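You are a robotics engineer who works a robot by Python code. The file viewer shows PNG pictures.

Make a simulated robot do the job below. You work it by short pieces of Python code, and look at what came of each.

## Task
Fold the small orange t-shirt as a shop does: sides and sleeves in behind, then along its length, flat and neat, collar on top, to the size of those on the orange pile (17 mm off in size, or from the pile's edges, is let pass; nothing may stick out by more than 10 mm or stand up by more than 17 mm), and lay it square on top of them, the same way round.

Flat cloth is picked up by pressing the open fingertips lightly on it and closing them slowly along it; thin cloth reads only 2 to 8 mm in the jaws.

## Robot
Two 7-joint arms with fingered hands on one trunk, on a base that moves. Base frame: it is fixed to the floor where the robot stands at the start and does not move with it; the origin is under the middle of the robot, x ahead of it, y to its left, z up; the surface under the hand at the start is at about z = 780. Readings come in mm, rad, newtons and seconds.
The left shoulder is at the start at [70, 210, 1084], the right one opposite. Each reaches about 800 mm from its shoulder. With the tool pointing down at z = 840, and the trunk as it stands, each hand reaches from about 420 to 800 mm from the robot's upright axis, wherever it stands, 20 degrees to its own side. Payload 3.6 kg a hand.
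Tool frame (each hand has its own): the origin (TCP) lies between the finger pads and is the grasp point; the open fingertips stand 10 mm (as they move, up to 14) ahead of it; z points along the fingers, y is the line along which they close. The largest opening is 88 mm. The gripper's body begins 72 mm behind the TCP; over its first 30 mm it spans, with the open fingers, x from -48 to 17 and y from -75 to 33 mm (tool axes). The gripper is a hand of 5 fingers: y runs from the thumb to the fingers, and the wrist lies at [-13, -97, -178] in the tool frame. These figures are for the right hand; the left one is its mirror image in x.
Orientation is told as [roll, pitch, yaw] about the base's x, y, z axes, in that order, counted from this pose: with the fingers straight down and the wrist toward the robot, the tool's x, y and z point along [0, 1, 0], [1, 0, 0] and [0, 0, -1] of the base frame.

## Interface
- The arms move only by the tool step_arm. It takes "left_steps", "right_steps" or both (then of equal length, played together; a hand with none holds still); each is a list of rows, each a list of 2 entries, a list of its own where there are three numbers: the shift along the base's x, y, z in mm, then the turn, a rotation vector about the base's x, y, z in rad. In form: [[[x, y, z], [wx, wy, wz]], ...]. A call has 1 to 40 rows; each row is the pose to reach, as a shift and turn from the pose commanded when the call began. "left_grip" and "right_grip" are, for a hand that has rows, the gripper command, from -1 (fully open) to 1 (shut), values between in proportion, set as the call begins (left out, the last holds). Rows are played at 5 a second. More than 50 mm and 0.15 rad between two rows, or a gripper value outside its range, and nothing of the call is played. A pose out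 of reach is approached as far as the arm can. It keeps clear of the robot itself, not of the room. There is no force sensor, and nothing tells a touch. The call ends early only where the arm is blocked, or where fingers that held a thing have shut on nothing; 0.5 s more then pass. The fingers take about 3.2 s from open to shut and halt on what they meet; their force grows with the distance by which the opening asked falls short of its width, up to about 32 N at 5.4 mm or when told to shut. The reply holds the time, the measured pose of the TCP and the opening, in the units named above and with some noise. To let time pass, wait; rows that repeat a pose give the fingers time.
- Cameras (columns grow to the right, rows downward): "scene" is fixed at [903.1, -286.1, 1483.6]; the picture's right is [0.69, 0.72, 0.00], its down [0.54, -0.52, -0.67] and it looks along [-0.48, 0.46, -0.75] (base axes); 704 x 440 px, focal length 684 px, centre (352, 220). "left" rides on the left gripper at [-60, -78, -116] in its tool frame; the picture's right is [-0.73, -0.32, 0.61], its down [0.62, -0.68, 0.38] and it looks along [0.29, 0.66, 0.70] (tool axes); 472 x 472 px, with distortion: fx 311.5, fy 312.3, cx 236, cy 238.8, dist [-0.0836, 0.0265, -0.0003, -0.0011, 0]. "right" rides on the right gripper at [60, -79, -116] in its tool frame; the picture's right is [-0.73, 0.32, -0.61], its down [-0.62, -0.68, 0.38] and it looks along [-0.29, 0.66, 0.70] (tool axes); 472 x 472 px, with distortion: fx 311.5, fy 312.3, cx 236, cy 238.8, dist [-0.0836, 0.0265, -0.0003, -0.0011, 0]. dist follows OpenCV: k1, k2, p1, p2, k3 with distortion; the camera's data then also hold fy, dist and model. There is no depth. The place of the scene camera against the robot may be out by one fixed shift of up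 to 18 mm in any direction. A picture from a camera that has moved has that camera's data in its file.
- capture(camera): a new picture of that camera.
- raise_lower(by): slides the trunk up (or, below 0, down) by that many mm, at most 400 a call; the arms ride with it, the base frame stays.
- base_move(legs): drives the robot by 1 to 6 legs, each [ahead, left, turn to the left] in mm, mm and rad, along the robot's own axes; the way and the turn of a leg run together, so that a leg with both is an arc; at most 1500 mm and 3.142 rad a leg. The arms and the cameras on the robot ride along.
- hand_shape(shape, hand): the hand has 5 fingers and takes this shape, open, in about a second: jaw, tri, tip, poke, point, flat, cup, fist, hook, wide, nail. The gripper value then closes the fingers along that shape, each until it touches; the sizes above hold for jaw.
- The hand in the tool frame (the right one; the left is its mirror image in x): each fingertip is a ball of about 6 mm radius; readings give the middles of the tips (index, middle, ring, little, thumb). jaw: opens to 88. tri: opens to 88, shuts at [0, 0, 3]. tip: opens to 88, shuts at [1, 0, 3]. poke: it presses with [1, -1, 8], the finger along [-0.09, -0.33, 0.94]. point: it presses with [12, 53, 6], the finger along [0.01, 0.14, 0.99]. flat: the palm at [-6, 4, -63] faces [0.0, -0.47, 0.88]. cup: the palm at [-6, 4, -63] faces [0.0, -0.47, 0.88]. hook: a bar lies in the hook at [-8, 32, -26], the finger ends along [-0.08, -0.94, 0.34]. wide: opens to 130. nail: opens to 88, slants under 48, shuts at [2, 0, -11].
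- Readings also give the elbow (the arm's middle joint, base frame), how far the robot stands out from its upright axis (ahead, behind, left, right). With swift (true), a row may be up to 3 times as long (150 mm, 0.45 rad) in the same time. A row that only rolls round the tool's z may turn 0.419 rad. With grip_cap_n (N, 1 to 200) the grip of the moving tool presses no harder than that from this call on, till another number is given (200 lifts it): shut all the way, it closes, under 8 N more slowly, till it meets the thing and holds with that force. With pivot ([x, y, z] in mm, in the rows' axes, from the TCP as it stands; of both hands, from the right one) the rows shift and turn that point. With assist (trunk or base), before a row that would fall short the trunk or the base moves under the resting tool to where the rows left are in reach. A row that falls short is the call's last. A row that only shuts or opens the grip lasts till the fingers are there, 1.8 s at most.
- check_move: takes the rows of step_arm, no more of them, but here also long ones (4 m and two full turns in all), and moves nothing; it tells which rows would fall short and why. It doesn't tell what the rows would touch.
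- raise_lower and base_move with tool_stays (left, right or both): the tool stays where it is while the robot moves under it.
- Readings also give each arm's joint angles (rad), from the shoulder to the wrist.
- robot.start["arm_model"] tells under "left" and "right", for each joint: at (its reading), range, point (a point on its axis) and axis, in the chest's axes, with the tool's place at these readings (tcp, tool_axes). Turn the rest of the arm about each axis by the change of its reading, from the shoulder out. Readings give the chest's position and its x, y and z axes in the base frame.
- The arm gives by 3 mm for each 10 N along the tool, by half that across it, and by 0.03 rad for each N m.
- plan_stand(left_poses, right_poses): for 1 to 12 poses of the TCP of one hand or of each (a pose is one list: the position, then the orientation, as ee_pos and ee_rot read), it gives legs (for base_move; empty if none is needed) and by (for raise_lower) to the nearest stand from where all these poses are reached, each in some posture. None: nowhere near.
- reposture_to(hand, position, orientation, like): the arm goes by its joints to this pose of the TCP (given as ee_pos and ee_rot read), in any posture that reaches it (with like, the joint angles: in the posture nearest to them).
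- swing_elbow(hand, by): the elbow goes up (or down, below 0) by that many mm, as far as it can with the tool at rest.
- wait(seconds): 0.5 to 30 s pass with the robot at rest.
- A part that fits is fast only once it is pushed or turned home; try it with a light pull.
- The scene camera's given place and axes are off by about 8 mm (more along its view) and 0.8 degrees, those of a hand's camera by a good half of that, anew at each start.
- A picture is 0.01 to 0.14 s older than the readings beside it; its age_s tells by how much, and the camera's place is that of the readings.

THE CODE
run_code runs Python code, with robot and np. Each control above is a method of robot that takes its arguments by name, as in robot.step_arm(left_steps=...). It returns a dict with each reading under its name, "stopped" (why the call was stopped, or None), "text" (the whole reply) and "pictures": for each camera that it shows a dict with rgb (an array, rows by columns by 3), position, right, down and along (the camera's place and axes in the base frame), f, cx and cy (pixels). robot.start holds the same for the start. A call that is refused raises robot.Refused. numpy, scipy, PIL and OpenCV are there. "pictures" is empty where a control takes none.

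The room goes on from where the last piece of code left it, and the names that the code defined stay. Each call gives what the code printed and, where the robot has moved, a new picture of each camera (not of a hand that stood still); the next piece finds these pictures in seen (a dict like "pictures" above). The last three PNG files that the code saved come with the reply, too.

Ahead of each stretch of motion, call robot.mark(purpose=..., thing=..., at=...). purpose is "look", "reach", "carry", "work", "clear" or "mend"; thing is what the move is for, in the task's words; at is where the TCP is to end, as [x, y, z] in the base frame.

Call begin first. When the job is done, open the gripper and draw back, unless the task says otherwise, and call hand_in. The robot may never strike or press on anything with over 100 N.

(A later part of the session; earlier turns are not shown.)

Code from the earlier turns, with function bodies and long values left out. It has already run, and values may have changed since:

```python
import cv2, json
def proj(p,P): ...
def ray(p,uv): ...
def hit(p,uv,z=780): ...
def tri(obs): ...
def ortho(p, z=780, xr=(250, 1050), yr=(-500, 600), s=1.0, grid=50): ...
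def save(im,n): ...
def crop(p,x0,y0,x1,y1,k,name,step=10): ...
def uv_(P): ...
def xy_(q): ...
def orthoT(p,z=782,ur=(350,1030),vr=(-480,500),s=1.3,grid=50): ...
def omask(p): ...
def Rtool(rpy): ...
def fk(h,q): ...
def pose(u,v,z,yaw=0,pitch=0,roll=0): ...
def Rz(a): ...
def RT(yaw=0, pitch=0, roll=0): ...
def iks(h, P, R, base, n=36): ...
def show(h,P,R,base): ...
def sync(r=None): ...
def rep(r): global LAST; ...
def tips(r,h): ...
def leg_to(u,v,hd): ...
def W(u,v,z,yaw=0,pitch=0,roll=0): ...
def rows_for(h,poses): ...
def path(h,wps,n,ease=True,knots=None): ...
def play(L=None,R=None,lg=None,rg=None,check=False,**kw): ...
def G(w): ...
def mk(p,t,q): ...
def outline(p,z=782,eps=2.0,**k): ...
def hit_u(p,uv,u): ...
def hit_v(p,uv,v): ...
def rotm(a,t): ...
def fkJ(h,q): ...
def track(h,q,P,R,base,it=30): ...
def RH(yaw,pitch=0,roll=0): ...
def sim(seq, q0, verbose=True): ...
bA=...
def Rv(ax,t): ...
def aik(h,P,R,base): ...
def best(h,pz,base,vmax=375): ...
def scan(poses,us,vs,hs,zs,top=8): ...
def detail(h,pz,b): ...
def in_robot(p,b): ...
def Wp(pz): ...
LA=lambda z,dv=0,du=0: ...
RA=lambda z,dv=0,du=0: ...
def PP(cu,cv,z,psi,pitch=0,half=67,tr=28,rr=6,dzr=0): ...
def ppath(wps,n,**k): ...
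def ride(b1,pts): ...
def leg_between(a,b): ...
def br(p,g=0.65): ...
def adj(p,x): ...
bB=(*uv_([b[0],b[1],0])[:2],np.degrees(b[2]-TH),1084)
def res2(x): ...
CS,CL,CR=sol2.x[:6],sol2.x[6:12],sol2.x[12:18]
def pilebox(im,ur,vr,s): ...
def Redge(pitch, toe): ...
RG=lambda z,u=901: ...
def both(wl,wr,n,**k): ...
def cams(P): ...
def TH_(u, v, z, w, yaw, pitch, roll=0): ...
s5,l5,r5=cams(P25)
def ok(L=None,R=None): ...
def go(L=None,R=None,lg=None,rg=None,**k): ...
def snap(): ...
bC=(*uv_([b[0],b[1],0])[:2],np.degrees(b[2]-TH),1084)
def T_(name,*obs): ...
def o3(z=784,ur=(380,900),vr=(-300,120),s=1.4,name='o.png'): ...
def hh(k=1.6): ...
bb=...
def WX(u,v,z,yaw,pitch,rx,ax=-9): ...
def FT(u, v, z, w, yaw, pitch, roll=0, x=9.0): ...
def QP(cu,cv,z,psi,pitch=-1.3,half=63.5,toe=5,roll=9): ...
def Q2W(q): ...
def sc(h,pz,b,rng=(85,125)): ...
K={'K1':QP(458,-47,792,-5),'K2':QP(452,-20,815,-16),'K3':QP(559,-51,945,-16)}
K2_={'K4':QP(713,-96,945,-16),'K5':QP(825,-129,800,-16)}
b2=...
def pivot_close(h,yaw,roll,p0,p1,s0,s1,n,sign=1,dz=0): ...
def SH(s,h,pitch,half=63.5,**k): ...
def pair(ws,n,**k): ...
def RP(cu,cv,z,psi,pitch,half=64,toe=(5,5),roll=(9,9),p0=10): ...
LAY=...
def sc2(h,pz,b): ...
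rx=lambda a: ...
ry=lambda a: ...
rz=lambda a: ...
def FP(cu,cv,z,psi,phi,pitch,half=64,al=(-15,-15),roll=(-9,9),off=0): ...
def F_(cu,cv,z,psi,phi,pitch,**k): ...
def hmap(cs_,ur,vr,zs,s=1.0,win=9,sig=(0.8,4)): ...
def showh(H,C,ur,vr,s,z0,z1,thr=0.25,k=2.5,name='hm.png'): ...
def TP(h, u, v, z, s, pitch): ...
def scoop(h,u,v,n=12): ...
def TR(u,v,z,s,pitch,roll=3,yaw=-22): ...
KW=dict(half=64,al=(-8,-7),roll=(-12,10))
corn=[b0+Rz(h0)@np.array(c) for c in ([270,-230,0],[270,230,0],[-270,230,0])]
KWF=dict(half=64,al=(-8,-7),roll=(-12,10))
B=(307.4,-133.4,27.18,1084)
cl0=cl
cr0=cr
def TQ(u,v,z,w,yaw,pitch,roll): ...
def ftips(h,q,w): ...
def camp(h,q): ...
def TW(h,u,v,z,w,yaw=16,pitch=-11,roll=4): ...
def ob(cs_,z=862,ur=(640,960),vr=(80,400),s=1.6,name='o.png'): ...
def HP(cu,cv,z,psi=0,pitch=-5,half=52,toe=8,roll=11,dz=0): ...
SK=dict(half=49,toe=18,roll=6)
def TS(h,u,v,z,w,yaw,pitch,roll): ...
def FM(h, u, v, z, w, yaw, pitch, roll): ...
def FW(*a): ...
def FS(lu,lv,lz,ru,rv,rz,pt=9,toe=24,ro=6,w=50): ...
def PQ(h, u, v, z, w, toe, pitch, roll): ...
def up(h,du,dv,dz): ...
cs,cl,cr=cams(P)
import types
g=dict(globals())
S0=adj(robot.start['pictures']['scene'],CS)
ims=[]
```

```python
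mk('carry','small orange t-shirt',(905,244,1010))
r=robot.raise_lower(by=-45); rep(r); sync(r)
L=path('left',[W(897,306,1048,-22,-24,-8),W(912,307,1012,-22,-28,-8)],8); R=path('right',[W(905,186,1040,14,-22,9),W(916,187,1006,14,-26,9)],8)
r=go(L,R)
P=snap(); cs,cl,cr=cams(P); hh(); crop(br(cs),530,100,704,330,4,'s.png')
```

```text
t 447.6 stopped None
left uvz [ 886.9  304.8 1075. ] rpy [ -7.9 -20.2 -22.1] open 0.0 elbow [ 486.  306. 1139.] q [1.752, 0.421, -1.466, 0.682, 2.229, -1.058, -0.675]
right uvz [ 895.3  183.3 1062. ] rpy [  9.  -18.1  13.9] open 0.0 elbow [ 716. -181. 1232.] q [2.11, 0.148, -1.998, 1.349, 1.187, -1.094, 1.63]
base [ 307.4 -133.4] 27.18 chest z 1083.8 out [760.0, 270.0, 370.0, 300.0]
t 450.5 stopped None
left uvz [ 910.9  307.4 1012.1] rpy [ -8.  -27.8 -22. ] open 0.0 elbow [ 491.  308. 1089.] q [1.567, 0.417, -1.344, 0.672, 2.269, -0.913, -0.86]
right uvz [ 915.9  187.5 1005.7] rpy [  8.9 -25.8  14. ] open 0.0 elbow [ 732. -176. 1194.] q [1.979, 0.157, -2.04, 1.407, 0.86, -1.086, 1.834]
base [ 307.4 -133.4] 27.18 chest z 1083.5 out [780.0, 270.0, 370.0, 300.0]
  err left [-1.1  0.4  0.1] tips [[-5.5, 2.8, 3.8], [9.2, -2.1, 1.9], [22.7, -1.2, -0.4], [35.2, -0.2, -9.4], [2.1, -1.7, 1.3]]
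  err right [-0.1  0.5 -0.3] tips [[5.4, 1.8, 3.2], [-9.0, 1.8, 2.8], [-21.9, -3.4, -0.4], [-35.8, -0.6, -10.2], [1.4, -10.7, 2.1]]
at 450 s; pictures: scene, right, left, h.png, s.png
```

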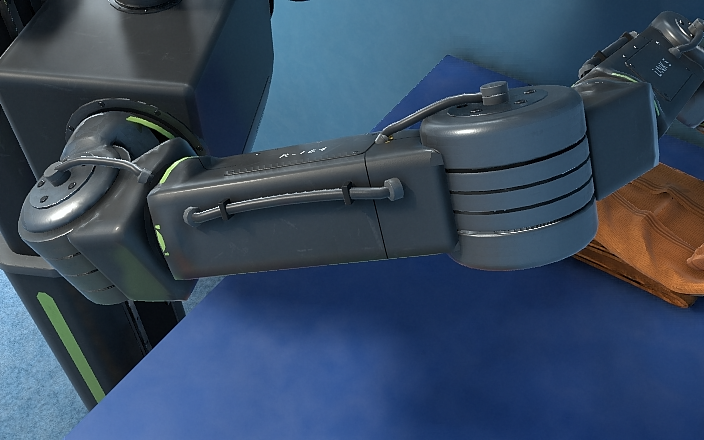

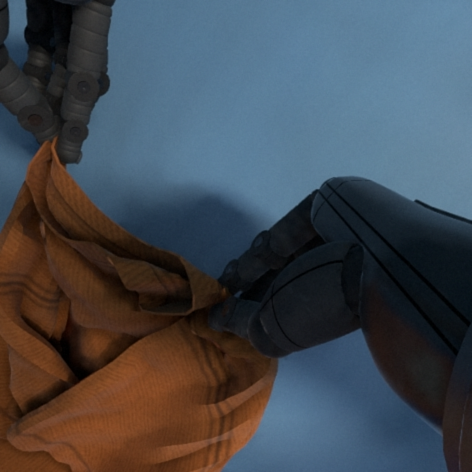

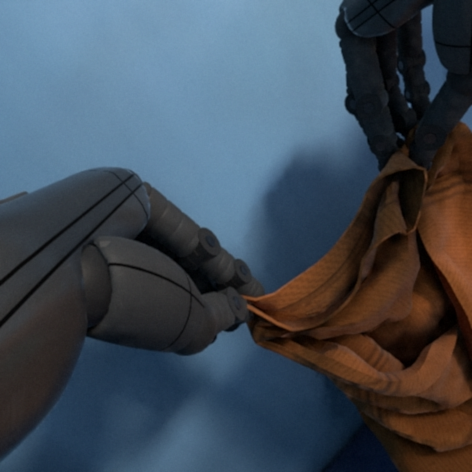

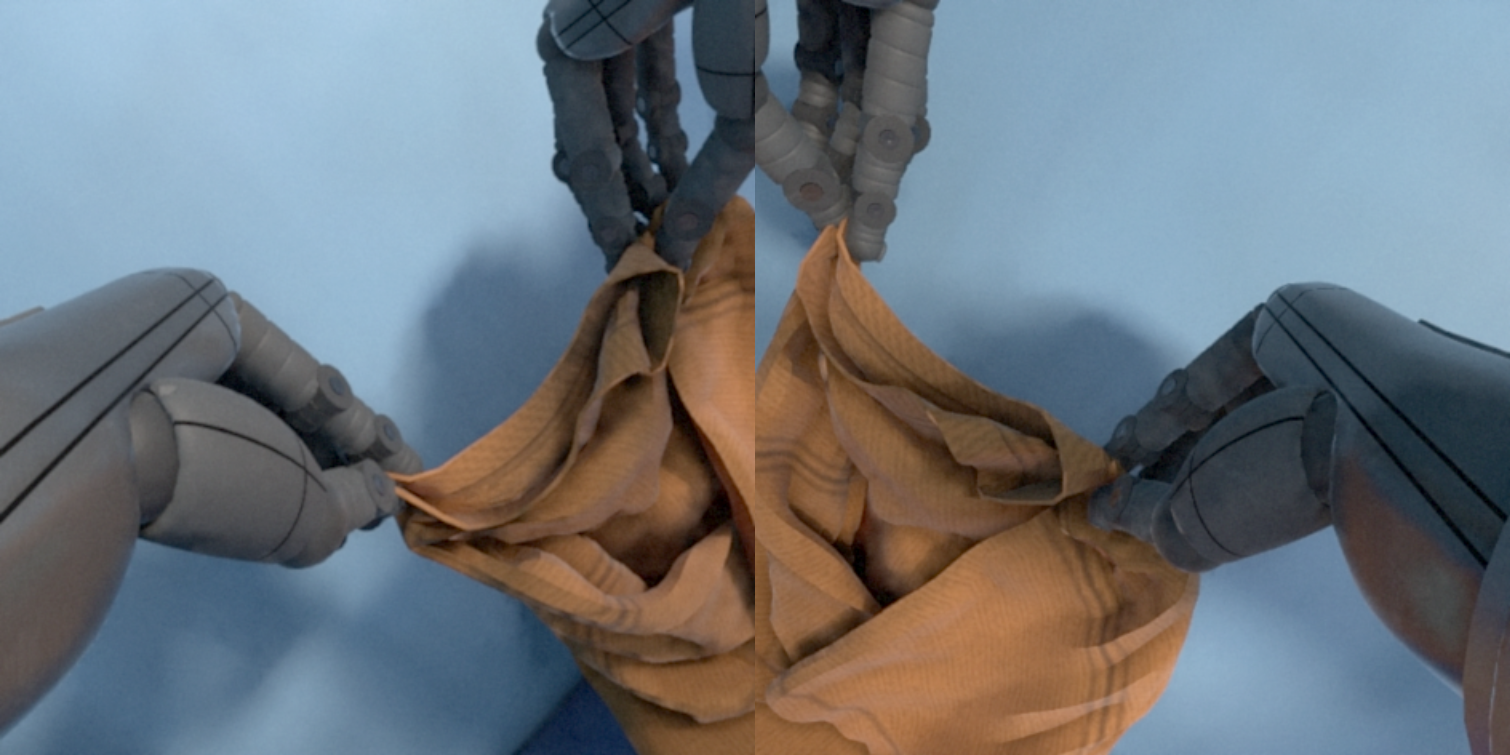

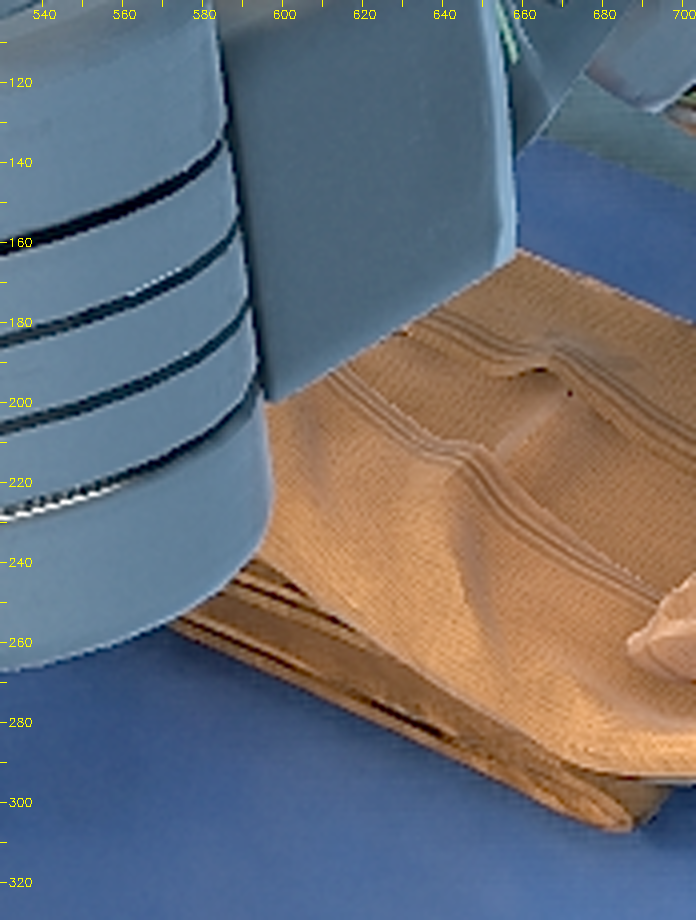

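```python
ob([cs],845,(700,920),(90,370),4.0)
for p in ((595,240),(620,258),(650,279),(672,292),(704,294)):
    print(p,[uv_(hit(cs,p,z)).round(0)[:2].tolist() for z in (835,842,850)])
for p in ((660,162),(704,180)): print('left',[uv_(hit(cs,p,z)).round(0)[:2].tolist() for z in (845,852)])
for p in ((615,196),(648,213),(695,253),(635,177),(667,192),(704,220)): print('flap',p,uv_(hit(cs,p,856)).round(0)[:2].tolist())
```

```text
(595, 240) [[[766.0, 154.0, 835.0]], [[766.0, 147.0, 842.0]], [[767.0, 139.0, 850.0]]]
(620, 258) [[[801.0, 143.0, 835.0]], [[801.0, 137.0, 842.0]], [[802.0, 129.0, 850.0]]]
(650, 279) [[[841.0, 132.0, 835.0]], [[841.0, 126.0, 842.0]], [[841.0, 118.0, 850.0]]]
(672, 292) [[[868.0, 128.0, 835.0]], [[868.0, 121.0, 842.0]], [[867.0, 114.0, 850.0]]]
(704, 294) [[[900.0, 145.0, 835.0]], [[899.0, 139.0, 842.0]], [[898.0, 131.0, 850.0]]]
left [[[790.0, 325.0, 845.0]], [[790.0, 317.0, 852.0]]]
left [[[848.0, 323.0, 845.0]], [[848.0, 315.0, 852.0]]]
flap (615, 196) [[762.0, 218.0, 856.0]]
flap (648, 213) [[806.0, 212.0, 856.0]]
flap (695, 253) [[872.0, 180.0, 856.0]]
flap (635, 177) [[772.0, 266.0, 856.0]]
flap (667, 192) [[815.0, 262.0, 856.0]]
flap (704, 220) [[867.0, 239.0, 856.0]]
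at 450 s; pictures: o.png
```

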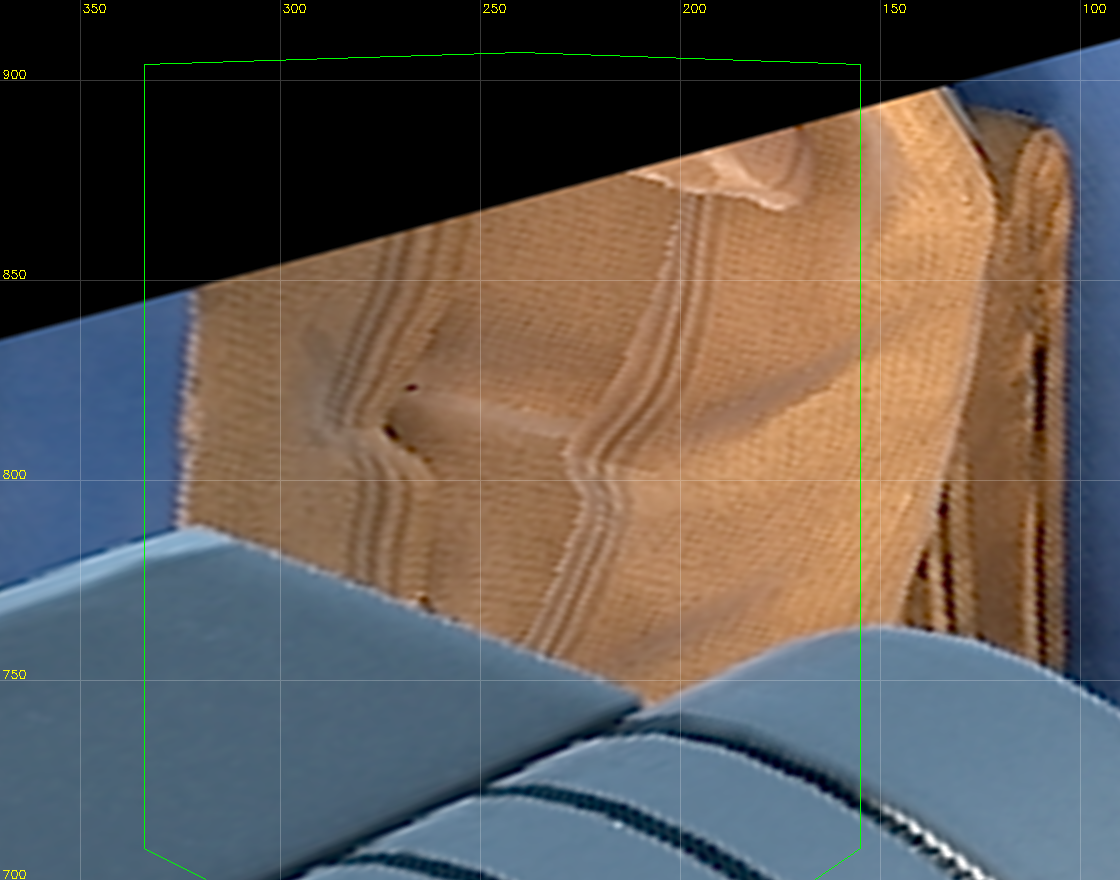

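```python
mk('mend','small orange t-shirt',(892,262,1115))
L=path('left',[W(895,312,1042,-22,-23,-8),W(882,322,1066,-22,-20,-8)],8); R=path('right',[W(908,192,1042,14,-22,9),W(899,202,1074,14,-19,9)],8)
r=go(L,R)
r=robot.raise_lower(by=45); rep(r); sync(r)
P=snap(); cs,cl,cr=cams(P); hh(); crop(br(cs),530,100,704,330,4,'s.png')
ob([cs],848,(660,900),(110,370),3.5)
```

```text
t 452.6 stopped None
left uvz [ 881.   322.5 1066.5] rpy [ -8.  -20.2 -21.8] open 0.0 elbow [ 484.  310. 1132.] q [1.717, 0.433, -1.403, 0.649, 2.192, -1.091, -0.712]
right uvz [ 899.1  202.9 1073.3] rpy [  9.1 -19.   14. ] open 0.0 elbow [ 715. -164. 1220.] q [2.058, 0.101, -1.92, 1.241, 1.152, -1.127, 1.564]
base [ 307.4 -133.4] 27.18 chest z 1084.8 out [760.0, 270.0, 380.0, 290.0]
  err left [-1.   0.5  0.5] tips [[-5.5, 2.8, 3.8], [9.2, -2.1, 1.9], [22.7, -1.2, -0.4], [35.2, -0.2, -9.4], [2.1, -1.7, 1.3]]
  err right [ 0.1  0.9 -0.7] tips [[5.4, 1.8, 3.2], [-9.0, 1.8, 2.8], [-21.9, -3.4, -0.4], [-35.8, -0.6, -10.2], [1.4, -10.7, 2.1]]
t 453.9 stopped None
left uvz [ 881.7  323.1 1110.8] rpy [ -8.  -20.2 -21.8] open 0.0 elbow [ 484.  310. 1180.] q [1.737, 0.433, -1.461, 0.644, 2.248, -1.08, -0.726]
right uvz [ 899.7  202.9 1117.7] rpy [  9.1 -18.9  14. ] open 0.0 elbow [ 714. -164. 1266.] q [2.065, 0.101, -1.929, 1.241, 1.162, -1.122, 1.564]
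base [ 307.4 -133.4] 27.18 chest z 1128.5 out [760.0, 270.0, 380.0, 290.0]
at 454 s; pictures: scene, right, left, h.png, s.png, o.png
```

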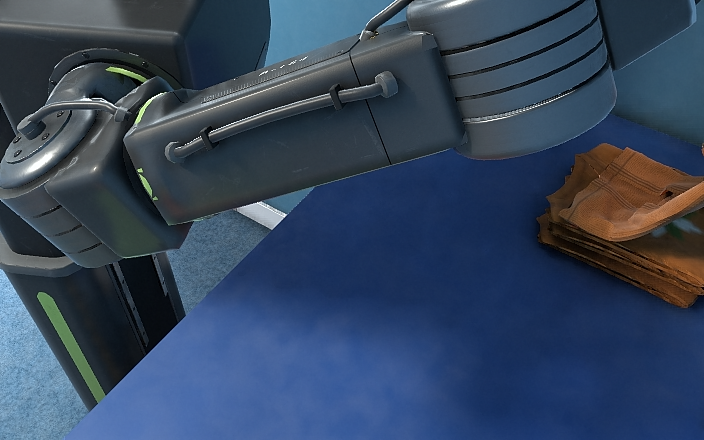

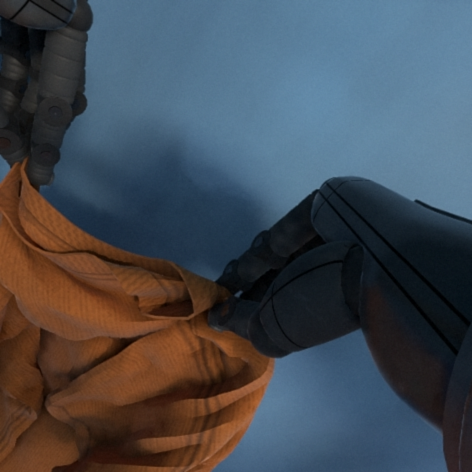

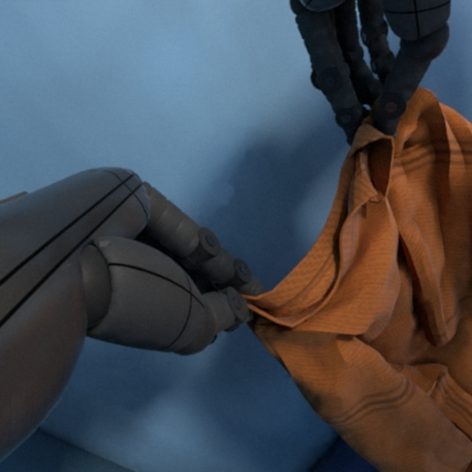

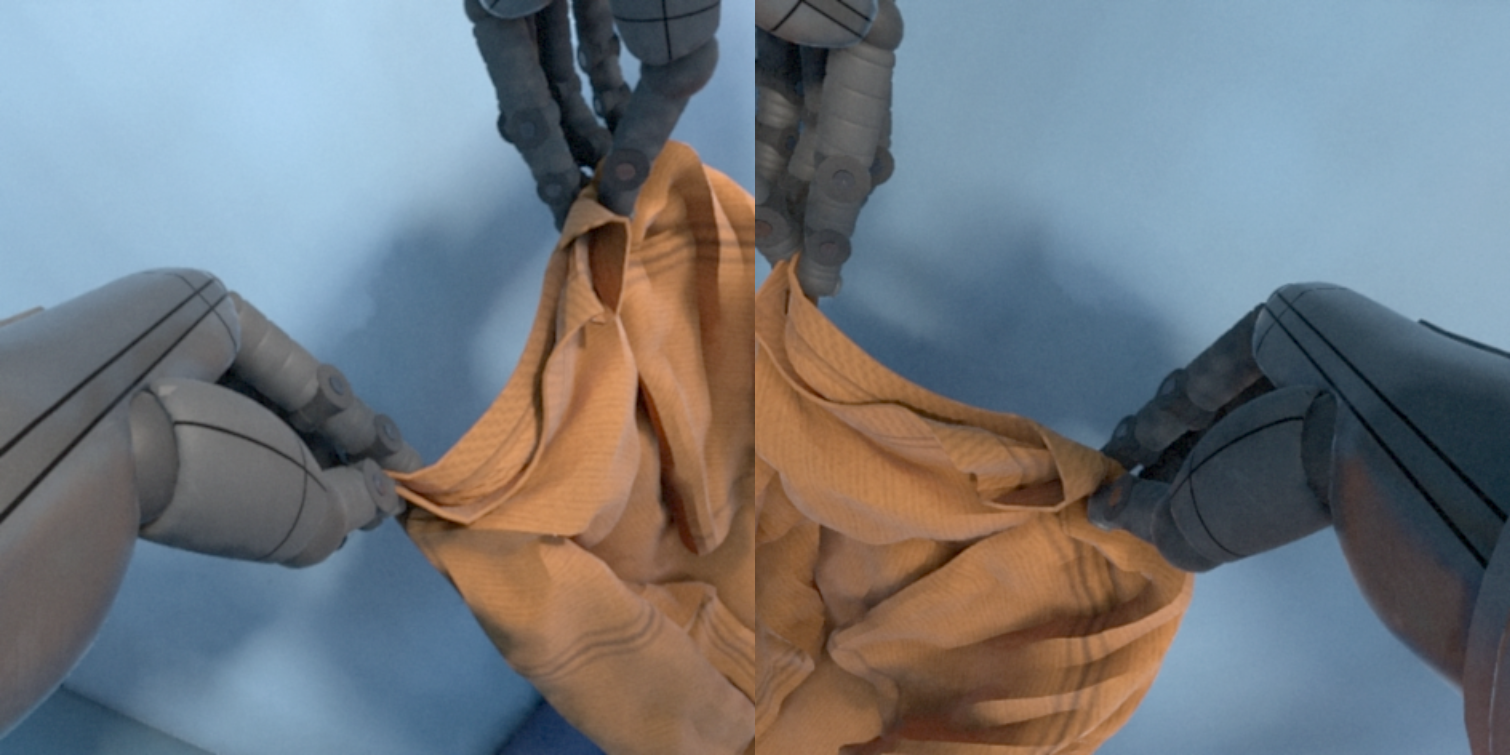

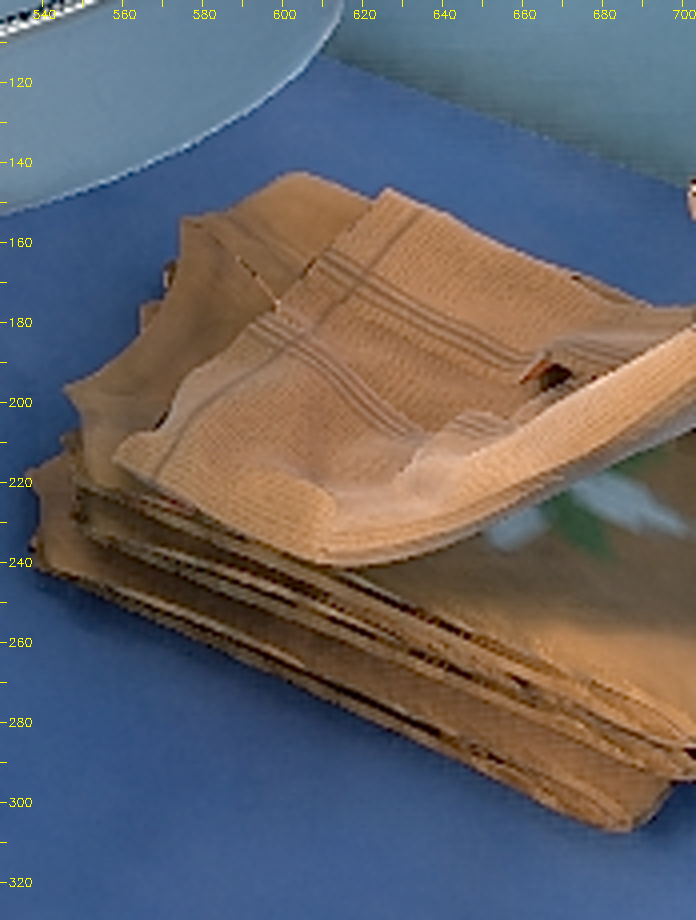

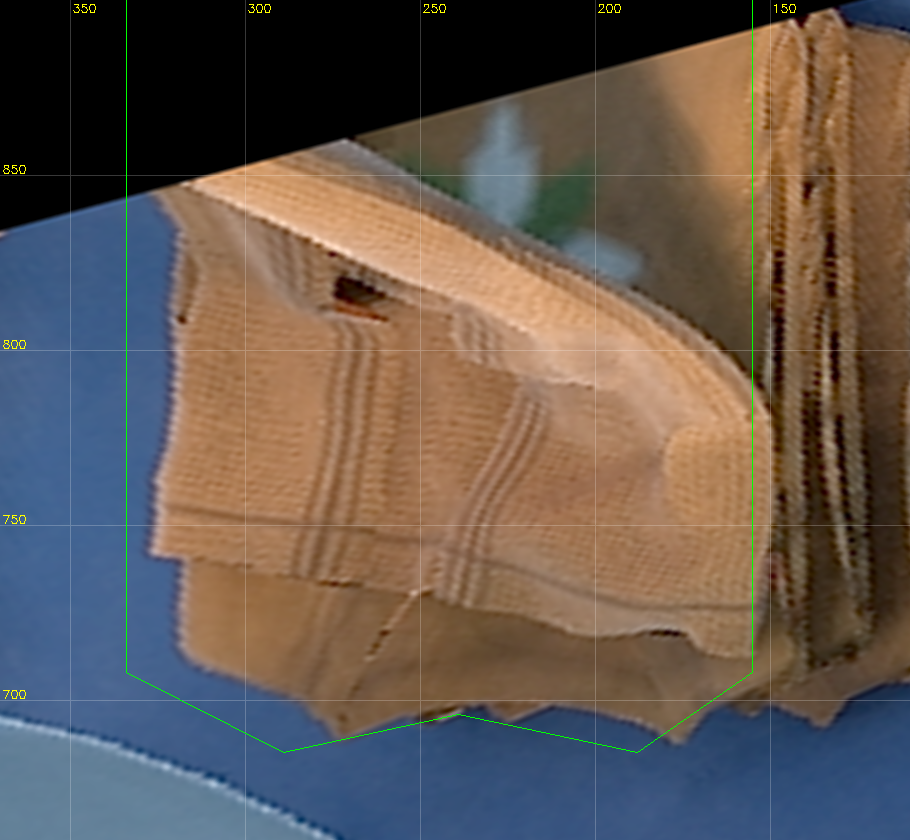

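```python
print(LAY,K,K2_,KW,KWF,SK,bA,bB,bC,b2,bb,B)
ims=[]
def thumb(d,k):
    im=cv2.resize(br(d)['rgb'],(376,int(376*d['rgb'].shape[0]/d['rgb'].shape[1]))); out=np.zeros((376,376,3),np.uint8); out[:im.shape[0]]=im; cv2.putText(out,k,(5,20),0,0.7,(255,255,0),2); return out
G_=globals()
for k in ('P24','P25','P26'):
    d=G_[k]; d=d.get('pictures',d)
    for c_ in d: ims.append(thumb(d[c_],k+c_))
for k in ('s5','l5','r5','cl0','cr0','cl1','cr1','cl2','cr2','csa','cla','cra','csb','clb','crb'): ims.append(thumb(G_[k],k))
while len(ims)%4: ims.append(np.zeros((376,376,3),np.uint8))
rows=[np.hstack(ims[i:i+4]) for i in range(0,len(ims),4)]
save(np.vstack(rows[:3]),'a.png'); save(np.vstack(rows[3:]),'b.png')
```

```text
{'P1': ((array([ 925.,  305., 1030.]), array([[ 0.13671157,  0.90323802,  0.4067813 ],
       [ 0.98629744, -0.08583165, -0.14089108],
       [-0.09234347,  0.42046879, -0.90259552]])), (array([ 925.,  177., 1030.]), array([[-0.13671157,  0.90323802,  0.4067813 ],
       [ 0.98629744,  0.08583165,  0.14089108],
       [ 0.09234347,  0.42046879, -0.90259552]]))), 'P2': ((array([ 860.,  305., 1000.]), array([[ 0.1442396 ,  0.86315466,  0.48389975],
       [ 0.98629744, -0.08583165, -0.14089108],
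       [-0.08007688,  0.49759116, -0.86370755]])), (array([ 860.,  177., 1000.]), array([[-0.1442396 ,  0.86315466,  0.48389975],
       [ 0.98629744,  0.08583165,  0.14089108],
       [ 0.08007688,  0.49759116, -0.86370755]]))), 'P3': ((array([790., 305., 945.]), array([[ 0.15398042,  0.78550319,  0.59939533],
       [ 0.98629744, -0.08583165, -0.14089108],
       [-0.0592233 ,  0.61287655, -0.78795618]])), (array([790., 177., 945.]), array([[-0.15398042,  0.78550319,  0.59939533],
       [ 0.98629744,  0.08583165,  0.14089108],
       [ 0.0592233 ,  0.61287655, -0.78795618]]))), 'P4': ((array([728., 305., 858.]), array([[ 0.16005018,  0.70495731,  0.69095523],
       [ 0.98629744, -0.08583165, -0.14089108],
       [-0.04001637,  0.70403702, -0.70903496]])), (array([728., 177., 858.]), array([[-0.16005018,  0.70495731,  0.69095523],
       [ 0.98629744,  0.08583165,  0.14089108],
       [ 0.04001637,  0.70403702, -0.70903496]]))), 'P5': ((array([670., 305., 865.]), array([[ 0.16005018,  0.70495731,  0.69095523],
       [ 0.98629744, -0.08583165, -0.14089108],
       [-0.04001637,  0.70403702, -0.70903496]])), (array([670., 177., 865.]), array([[-0.16005018,  0.70495731,  0.69095523],
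       [ 0.98629744,  0.08583165,  0.14089108],
       [ 0.04001637,  0.70403702, -0.70903496]])))} {'K1': ((array([463.53438966,  16.25836333, 792.        ]), array([[ 0.17500544,  0.98455427, -0.00509697],
       [ 0.97206684, -0.17360348, -0.15794898],
       [-0.1563942 ,  0.02268733, -0.98743412]])), (array([ 452.46561034, -110.25836333,  792.        ]), array([[-0.00354908,  0.99974261,  0.02240801],
       [ 0.98768834,  0.        ,  0.15643447],
       [ 0.1563942 ,  0.02268733, -0.98743412]]))), 'K2': ((array([469.50297209,  41.04011769, 815.        ]), array([[ 0.3572692 ,  0.93334013, -0.03514141],
       [ 0.92081463, -0.35827571, -0.15407447],
       [-0.1563942 ,  0.02268733, -0.98743412]])), (array([434.49702791, -81.04011769, 815.        ]), array([[ 0.18497595,  0.98137452,  0.05184542],
       [ 0.97021892, -0.19075988,  0.14928467],
       [ 0.1563942 ,  0.02268733, -0.98743412]]))), 'K3': ((array([576.50297209,  10.04011769, 945.        ]), array([[ 0.3572692 ,  0.93334013, -0.03514141],
       [ 0.92081463, -0.35827571, -0.15407447],
       [-0.1563942 ,  0.02268733, -0.98743412]])), (array([ 541.49702791, -112.04011769,  945.        ]), array([[ 0.18497595,  0.98137452,  0.05184542],
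       [ 0.97021892, -0.19075988,  0.14928467],
       [ 0.1563942 ,  0.02268733, -0.98743412]])))} {'K4': ((array([730.50297209, -34.95988231, 945.        ]), array([[ 0.3572692 ,  0.93334013, -0.03514141],
       [ 0.92081463, -0.35827571, -0.15407447],
       [-0.1563942 ,  0.02268733, -0.98743412]])), (array([ 695.49702791, -157.04011769,  945.        ]), array([[ 0.18497595,  0.98137452,  0.05184542],
       [ 0.97021892, -0.19075988,  0.14928467],
       [ 0.1563942 ,  0.02268733, -0.98743412]]))), 'K5': ((array([842.50297209, -67.95988231, 800.        ]), array([[ 0.3572692 ,  0.93334013, -0.03514141],
       [ 0.92081463, -0.35827571, -0.15407447],
       [-0.1563942 ,  0.02268733, -0.98743412]])), (array([ 807.49702791, -190.04011769,  800.        ]), array([[ 0.18497595,  0.98137452,  0.05184542],
       [ 0.97021892, -0.19075988,  0.14928467],
       [ 0.1563942 ,  0.02268733, -0.98743412]])))} {'half': 64, 'al': (-8, -7), 'roll': (-12, 10)} {'half': 64, 'al': (-8, -7), 'roll': (-12, 10)} {'half': 49, 'toe': 18, 'roll': 6} (260, -40, -15, 1200) (np.float64(321.5711954661326), np.float64(-125.38251970064374), np.float64(29.583214824063173), 1084) (np.float64(105.90463279111357), np.float64(-48.47358820408687), np.float64(0.13318415433886255), 1084) (92.4, 6.799999999999997, -10, 1083) (40, -130, -10, 1083) (307.4, -133.4, 27.18, 1084)
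at 454 s; pictures: a.png, b.png
```

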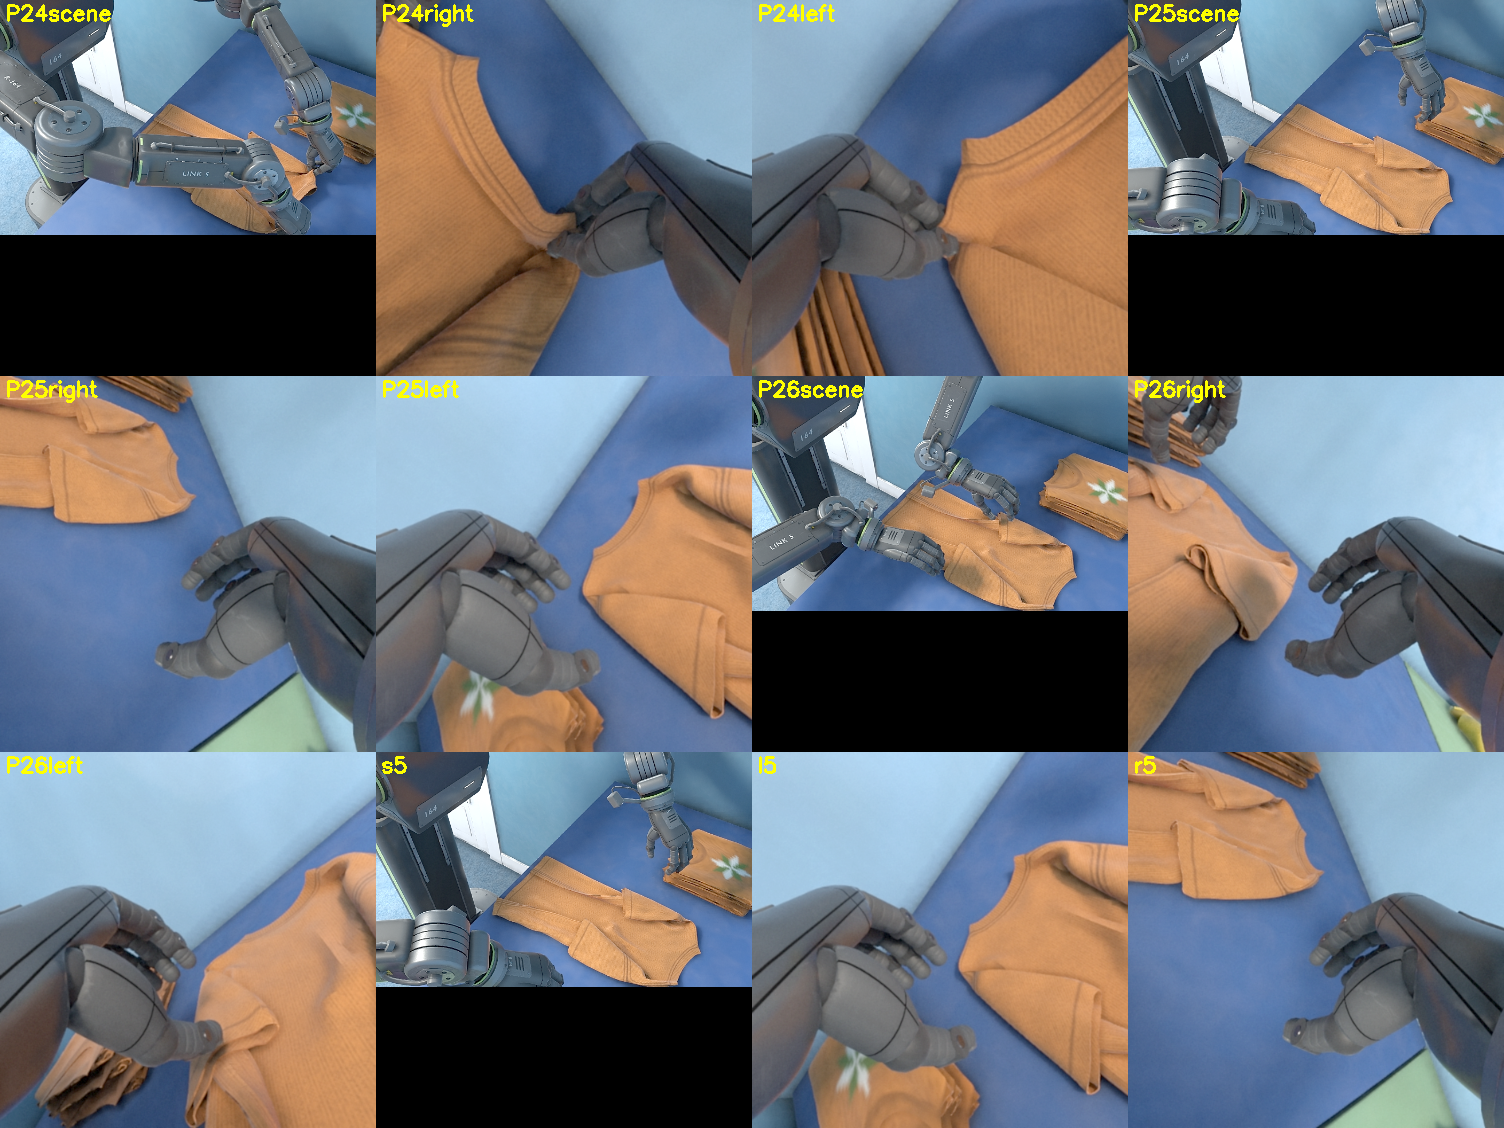

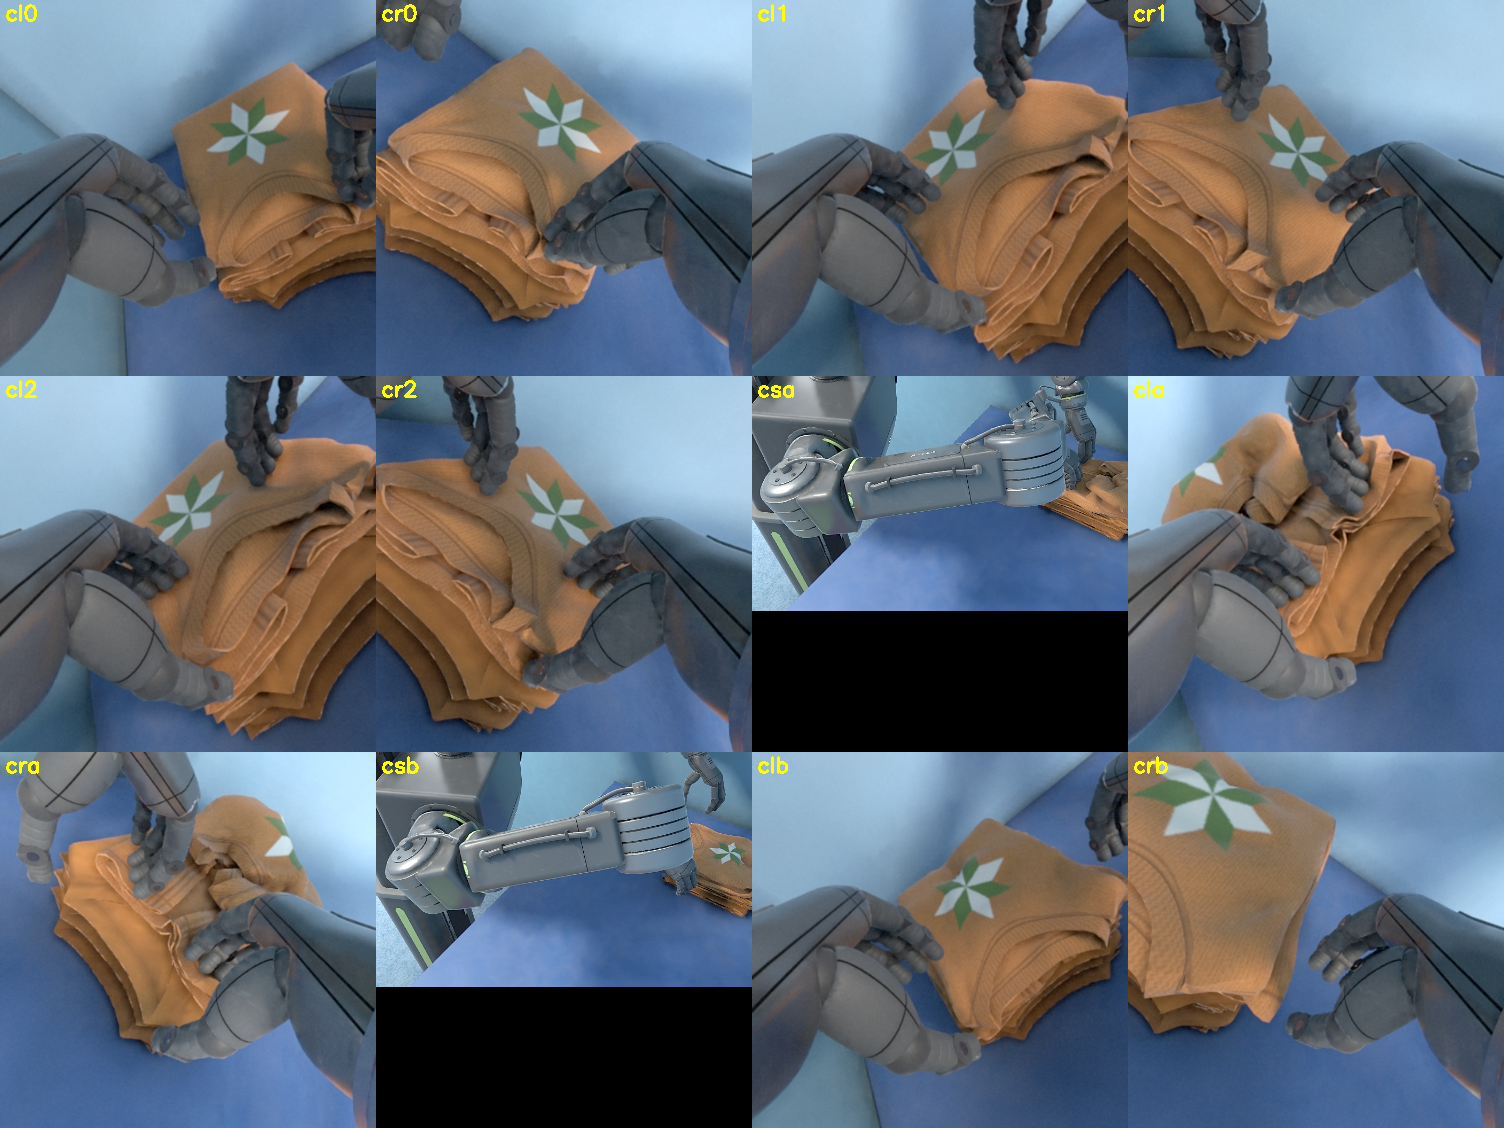

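```python
print(corn,[uv_(c).round(0) for c in corn])
```

```text
[array([ 405.59305941, -323.41973671,    0.        ]), array([473.73211076, 131.50560847,   0.        ]), array([-60.31068575, 211.49492962,   0.        ])] [array([ 327., -402.,    0.]), array([491.,  28.,   0.]), array([-14., 219.,   0.])]
at 454 s; pictures: none, as the robot has not moved
```

```python
save(orthoT(br(s5),786,(370,960),(-330,260),1.6),'o.png')
save(np.hstack([cv2.resize(br(robot.start['pictures'][k])['rgb'],None,fx=1.5,fy=1.5) for k in ('left','right')]),'a.png')
save(np.hstack([cv2.resize(br(c)['rgb'],None,fx=1.6,fy=1.6) for c in (cl0,cr0)]),'b.png')
```

```text
at 454 s; pictures: o.png, a.png, b.png
```

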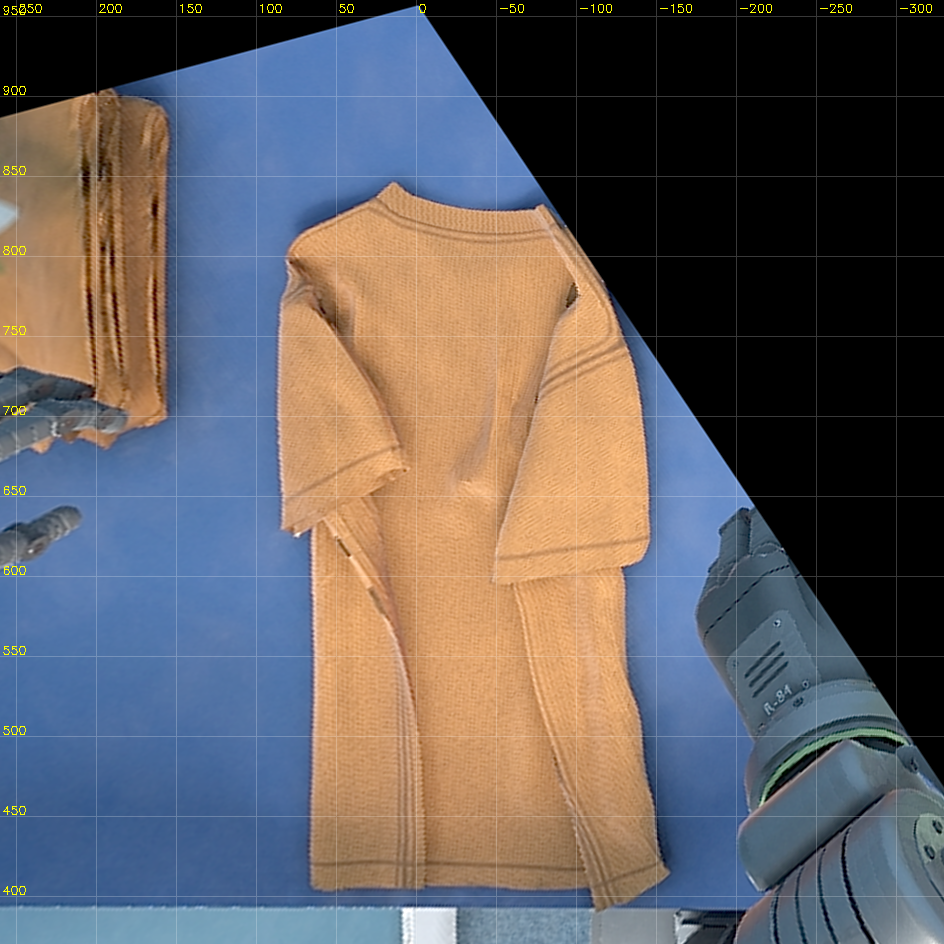

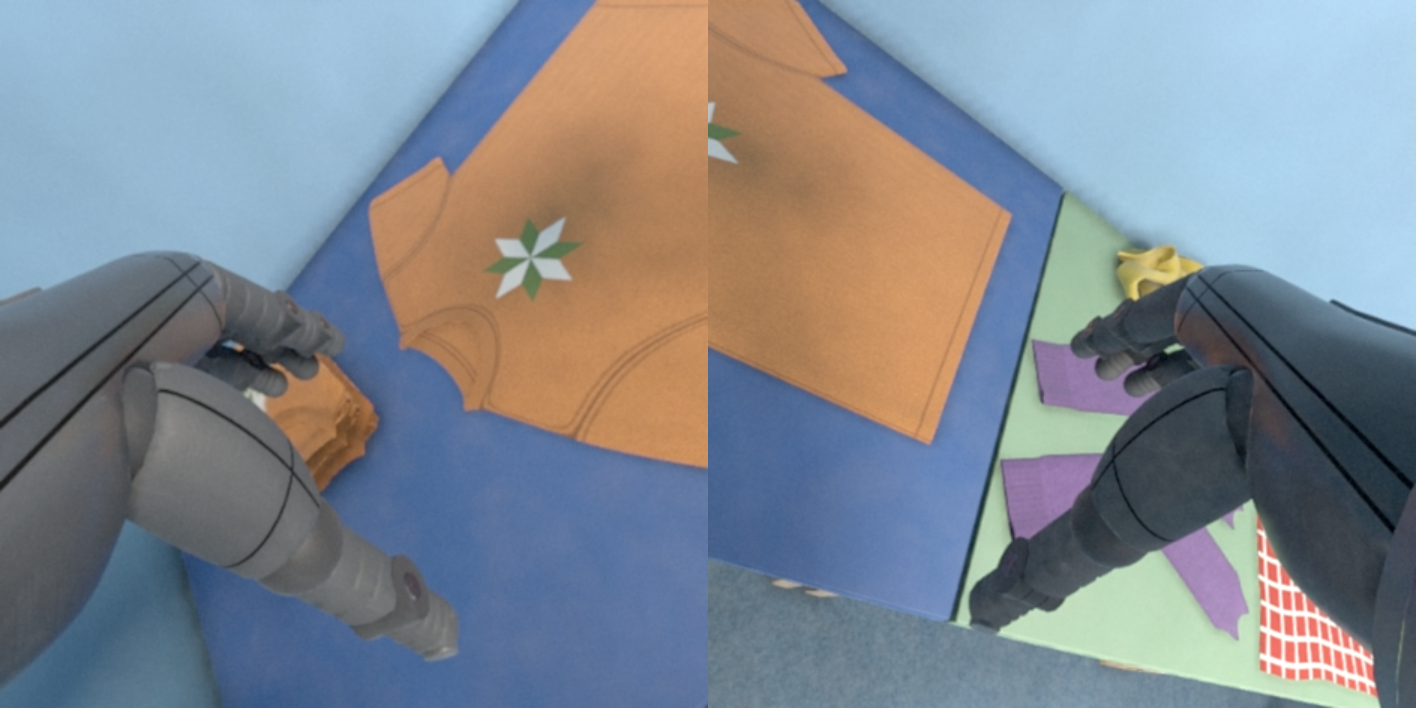

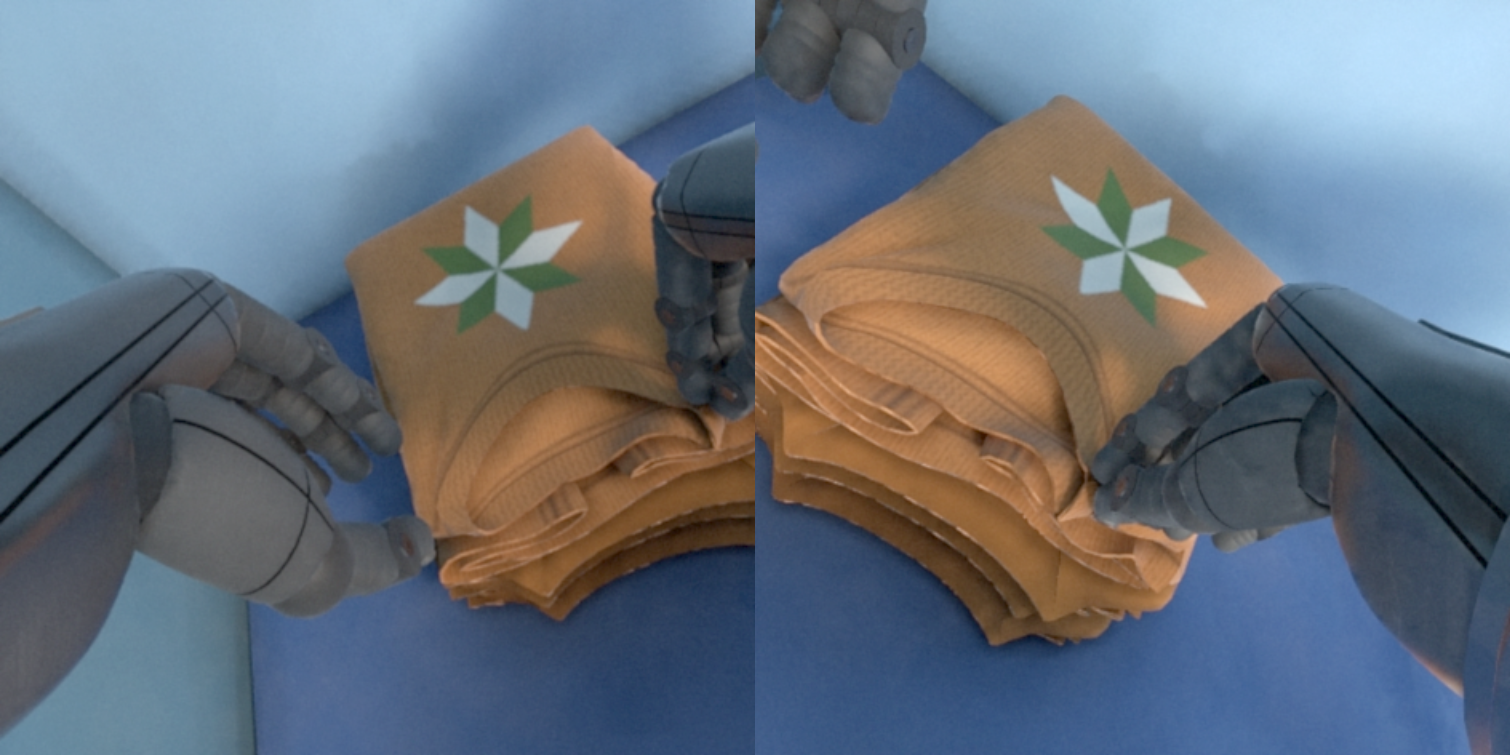

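```python
R0a=adj(robot.start['pictures']['right'],CR); L0a=adj(robot.start['pictures']['left'],CL)
print('hem',uv_(hit(R0a,((1011-708)/1.5,214/1.5),783)).round(0),uv_(hit(R0a,((932-708)/1.5,444/1.5),783)).round(0),'tips',uv_(hit(L0a,(402/1.5,348/1.5),783)).round(0),uv_(hit(L0a,(467/1.5,409/1.5),783)).round(0))
def q2(u,cv,z,pt,half=60,tl=20,tr=14,ro=8,dzl=0): return ((np.array([u,cv+half,z+dzl]),RT(-tl,pt,-ro)),(np.array([u,cv-half,z]),RT(tr,pt,ro)))
for b in ((100,-15,0,1150),(60,-15,0,1150),(100,-15,0,1230)):
    print(b)
    for u,z,pt in ((450,1190,-20),(560,1070,-15),(700,940,-10),(835,800,-10)):
        print(' ',u,z)
        for h,pz in zip(('left','right'),q2(u,-15,z,pt)): detail(h,pz,b)
```

```text
hem [[ 854. -357.  783.]] [[ 524. -360.  783.]] tips [[737.  90. 783.]] [[631.  89. 783.]]
(100, -15, 0, 1150)
  450 1190
   left d=238 best -0.01@95 ok None m110 -0.01 q110 [ 2.5  0.9 -1.7  2.5  1.5 -1.1  1.5] elbow v max 423 @110 422
   right d=236 best -0.01@105 ok None m110 -0.01 q110 [ 2.4  0.9 -1.5  2.5  1.4 -1.3  1.6] 
  560 1070
   left d=289 best 0.18@85 ok (np.int64(80), np.int64(135)) m110 0.18 q110 [ 2.2  0.8 -2.   2.3  1.  -0.9  1.5] elbow v max 412 @110 402
   right d=285 best 0.17@95 ok (np.int64(90), np.int64(135)) m110 0.17 q110 [ 2.2  0.8 -2.   2.3  1.  -1.   1.6] 
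  700 940
   left d=436 best 0.70@100 ok (np.int64(40), np.int64(135)) m110 0.55 q110 [ 1.8  0.6 -2.   1.7  1.  -0.6  1.2] elbow v max 360 @110 346
   right d=431 best 0.65@105 ok (np.int64(45), np.int64(135)) m110 0.55 q110 [ 1.8  0.6 -2.   1.7  0.9 -0.7  1.4] 
  835 800
   left OUT
   right d=593 best 0.47@55 ok (np.int64(-30), np.int64(135)) m110 0.47 q110 [ 1.3  0.1 -2.   0.5  1.8 -0.3  0.2] 
(60, -15, 0, 1150)
  450 1190
   left d=265 best 0.09@95 ok None m110 0.09 q110 [ 2.5  0.9 -1.8  2.4  1.4 -1.   1.4] elbow v max 420 @110 417
   right d=263 best 0.08@105 ok None m110 0.08 q110 [ 2.4  0.9 -1.7  2.4  1.4 -1.2  1.5] 
  560 1070
   left d=328 best 0.33@95 ok (np.int64(75), np.int64(135)) m110 0.33 q110 [ 2.1  0.8 -2.   2.2  1.  -0.8  1.4] elbow v max 404 @110 392
   right d=323 best 0.31@100 ok (np.int64(85), np.int64(135)) m110 0.31 q110 [ 2.1  0.8 -2.   2.2  1.  -0.9  1.5] 
  700 940
   left d=475 best 0.76@100 ok (np.int64(30), np.int64(135)) m110 0.57 q110 [ 1.7  0.5 -2.   1.5  1.1 -0.5  1. ] elbow v max 338 @110 326
   right d=470 best 0.68@100 ok (np.int64(35), np.int64(135)) m110 0.57 q110 [ 1.7  0.5 -2.   1.5  1.  -0.6  1.2] 
  835 800
   left OUT
   right OUT
(100, -15, 0, 1230)
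  450 1190
   left d=189 best -0.18@80 ok None m110 -0.18 q110 [ 2.3  0.9 -1.8  2.7  1.1 -1.1  1.7] elbow v max 422 @110 419
   right d=187 best -0.19@90 ok None m110 -0.19 q110 [ 2.3  0.8 -1.7  2.7  1.1 -1.3  1.8] 
  560 1070
   left d=283 best 0.16@80 ok (np.int64(70), np.int64(130)) m110 0.16 q110 [ 2.   0.8 -2.1  2.4  0.6 -0.9  1.7] elbow v max 414 @110 397
   right d=279 best 0.14@90 ok (np.int64(85), np.int64(130)) m110 0.14 q110 [ 2.   0.8 -2.1  2.4  0.6 -1.   1.8] 
  700 940
   left d=453 best 0.75@95 ok (np.int64(0), np.int64(130)) m110 0.52 q110 [ 1.6  0.6 -2.   1.6  0.7 -0.5  1.4] elbow v max 351 @110 336
   right d=448 best 0.69@100 ok (np.int64(-10), np.int64(130)) m110 0.52 q110 [ 1.6  0.5 -2.   1.7  0.6 -0.6  1.5] 
  835 800
   left OUT
   right OUT
at 454 s; pictures: none, as the robot has not moved
```

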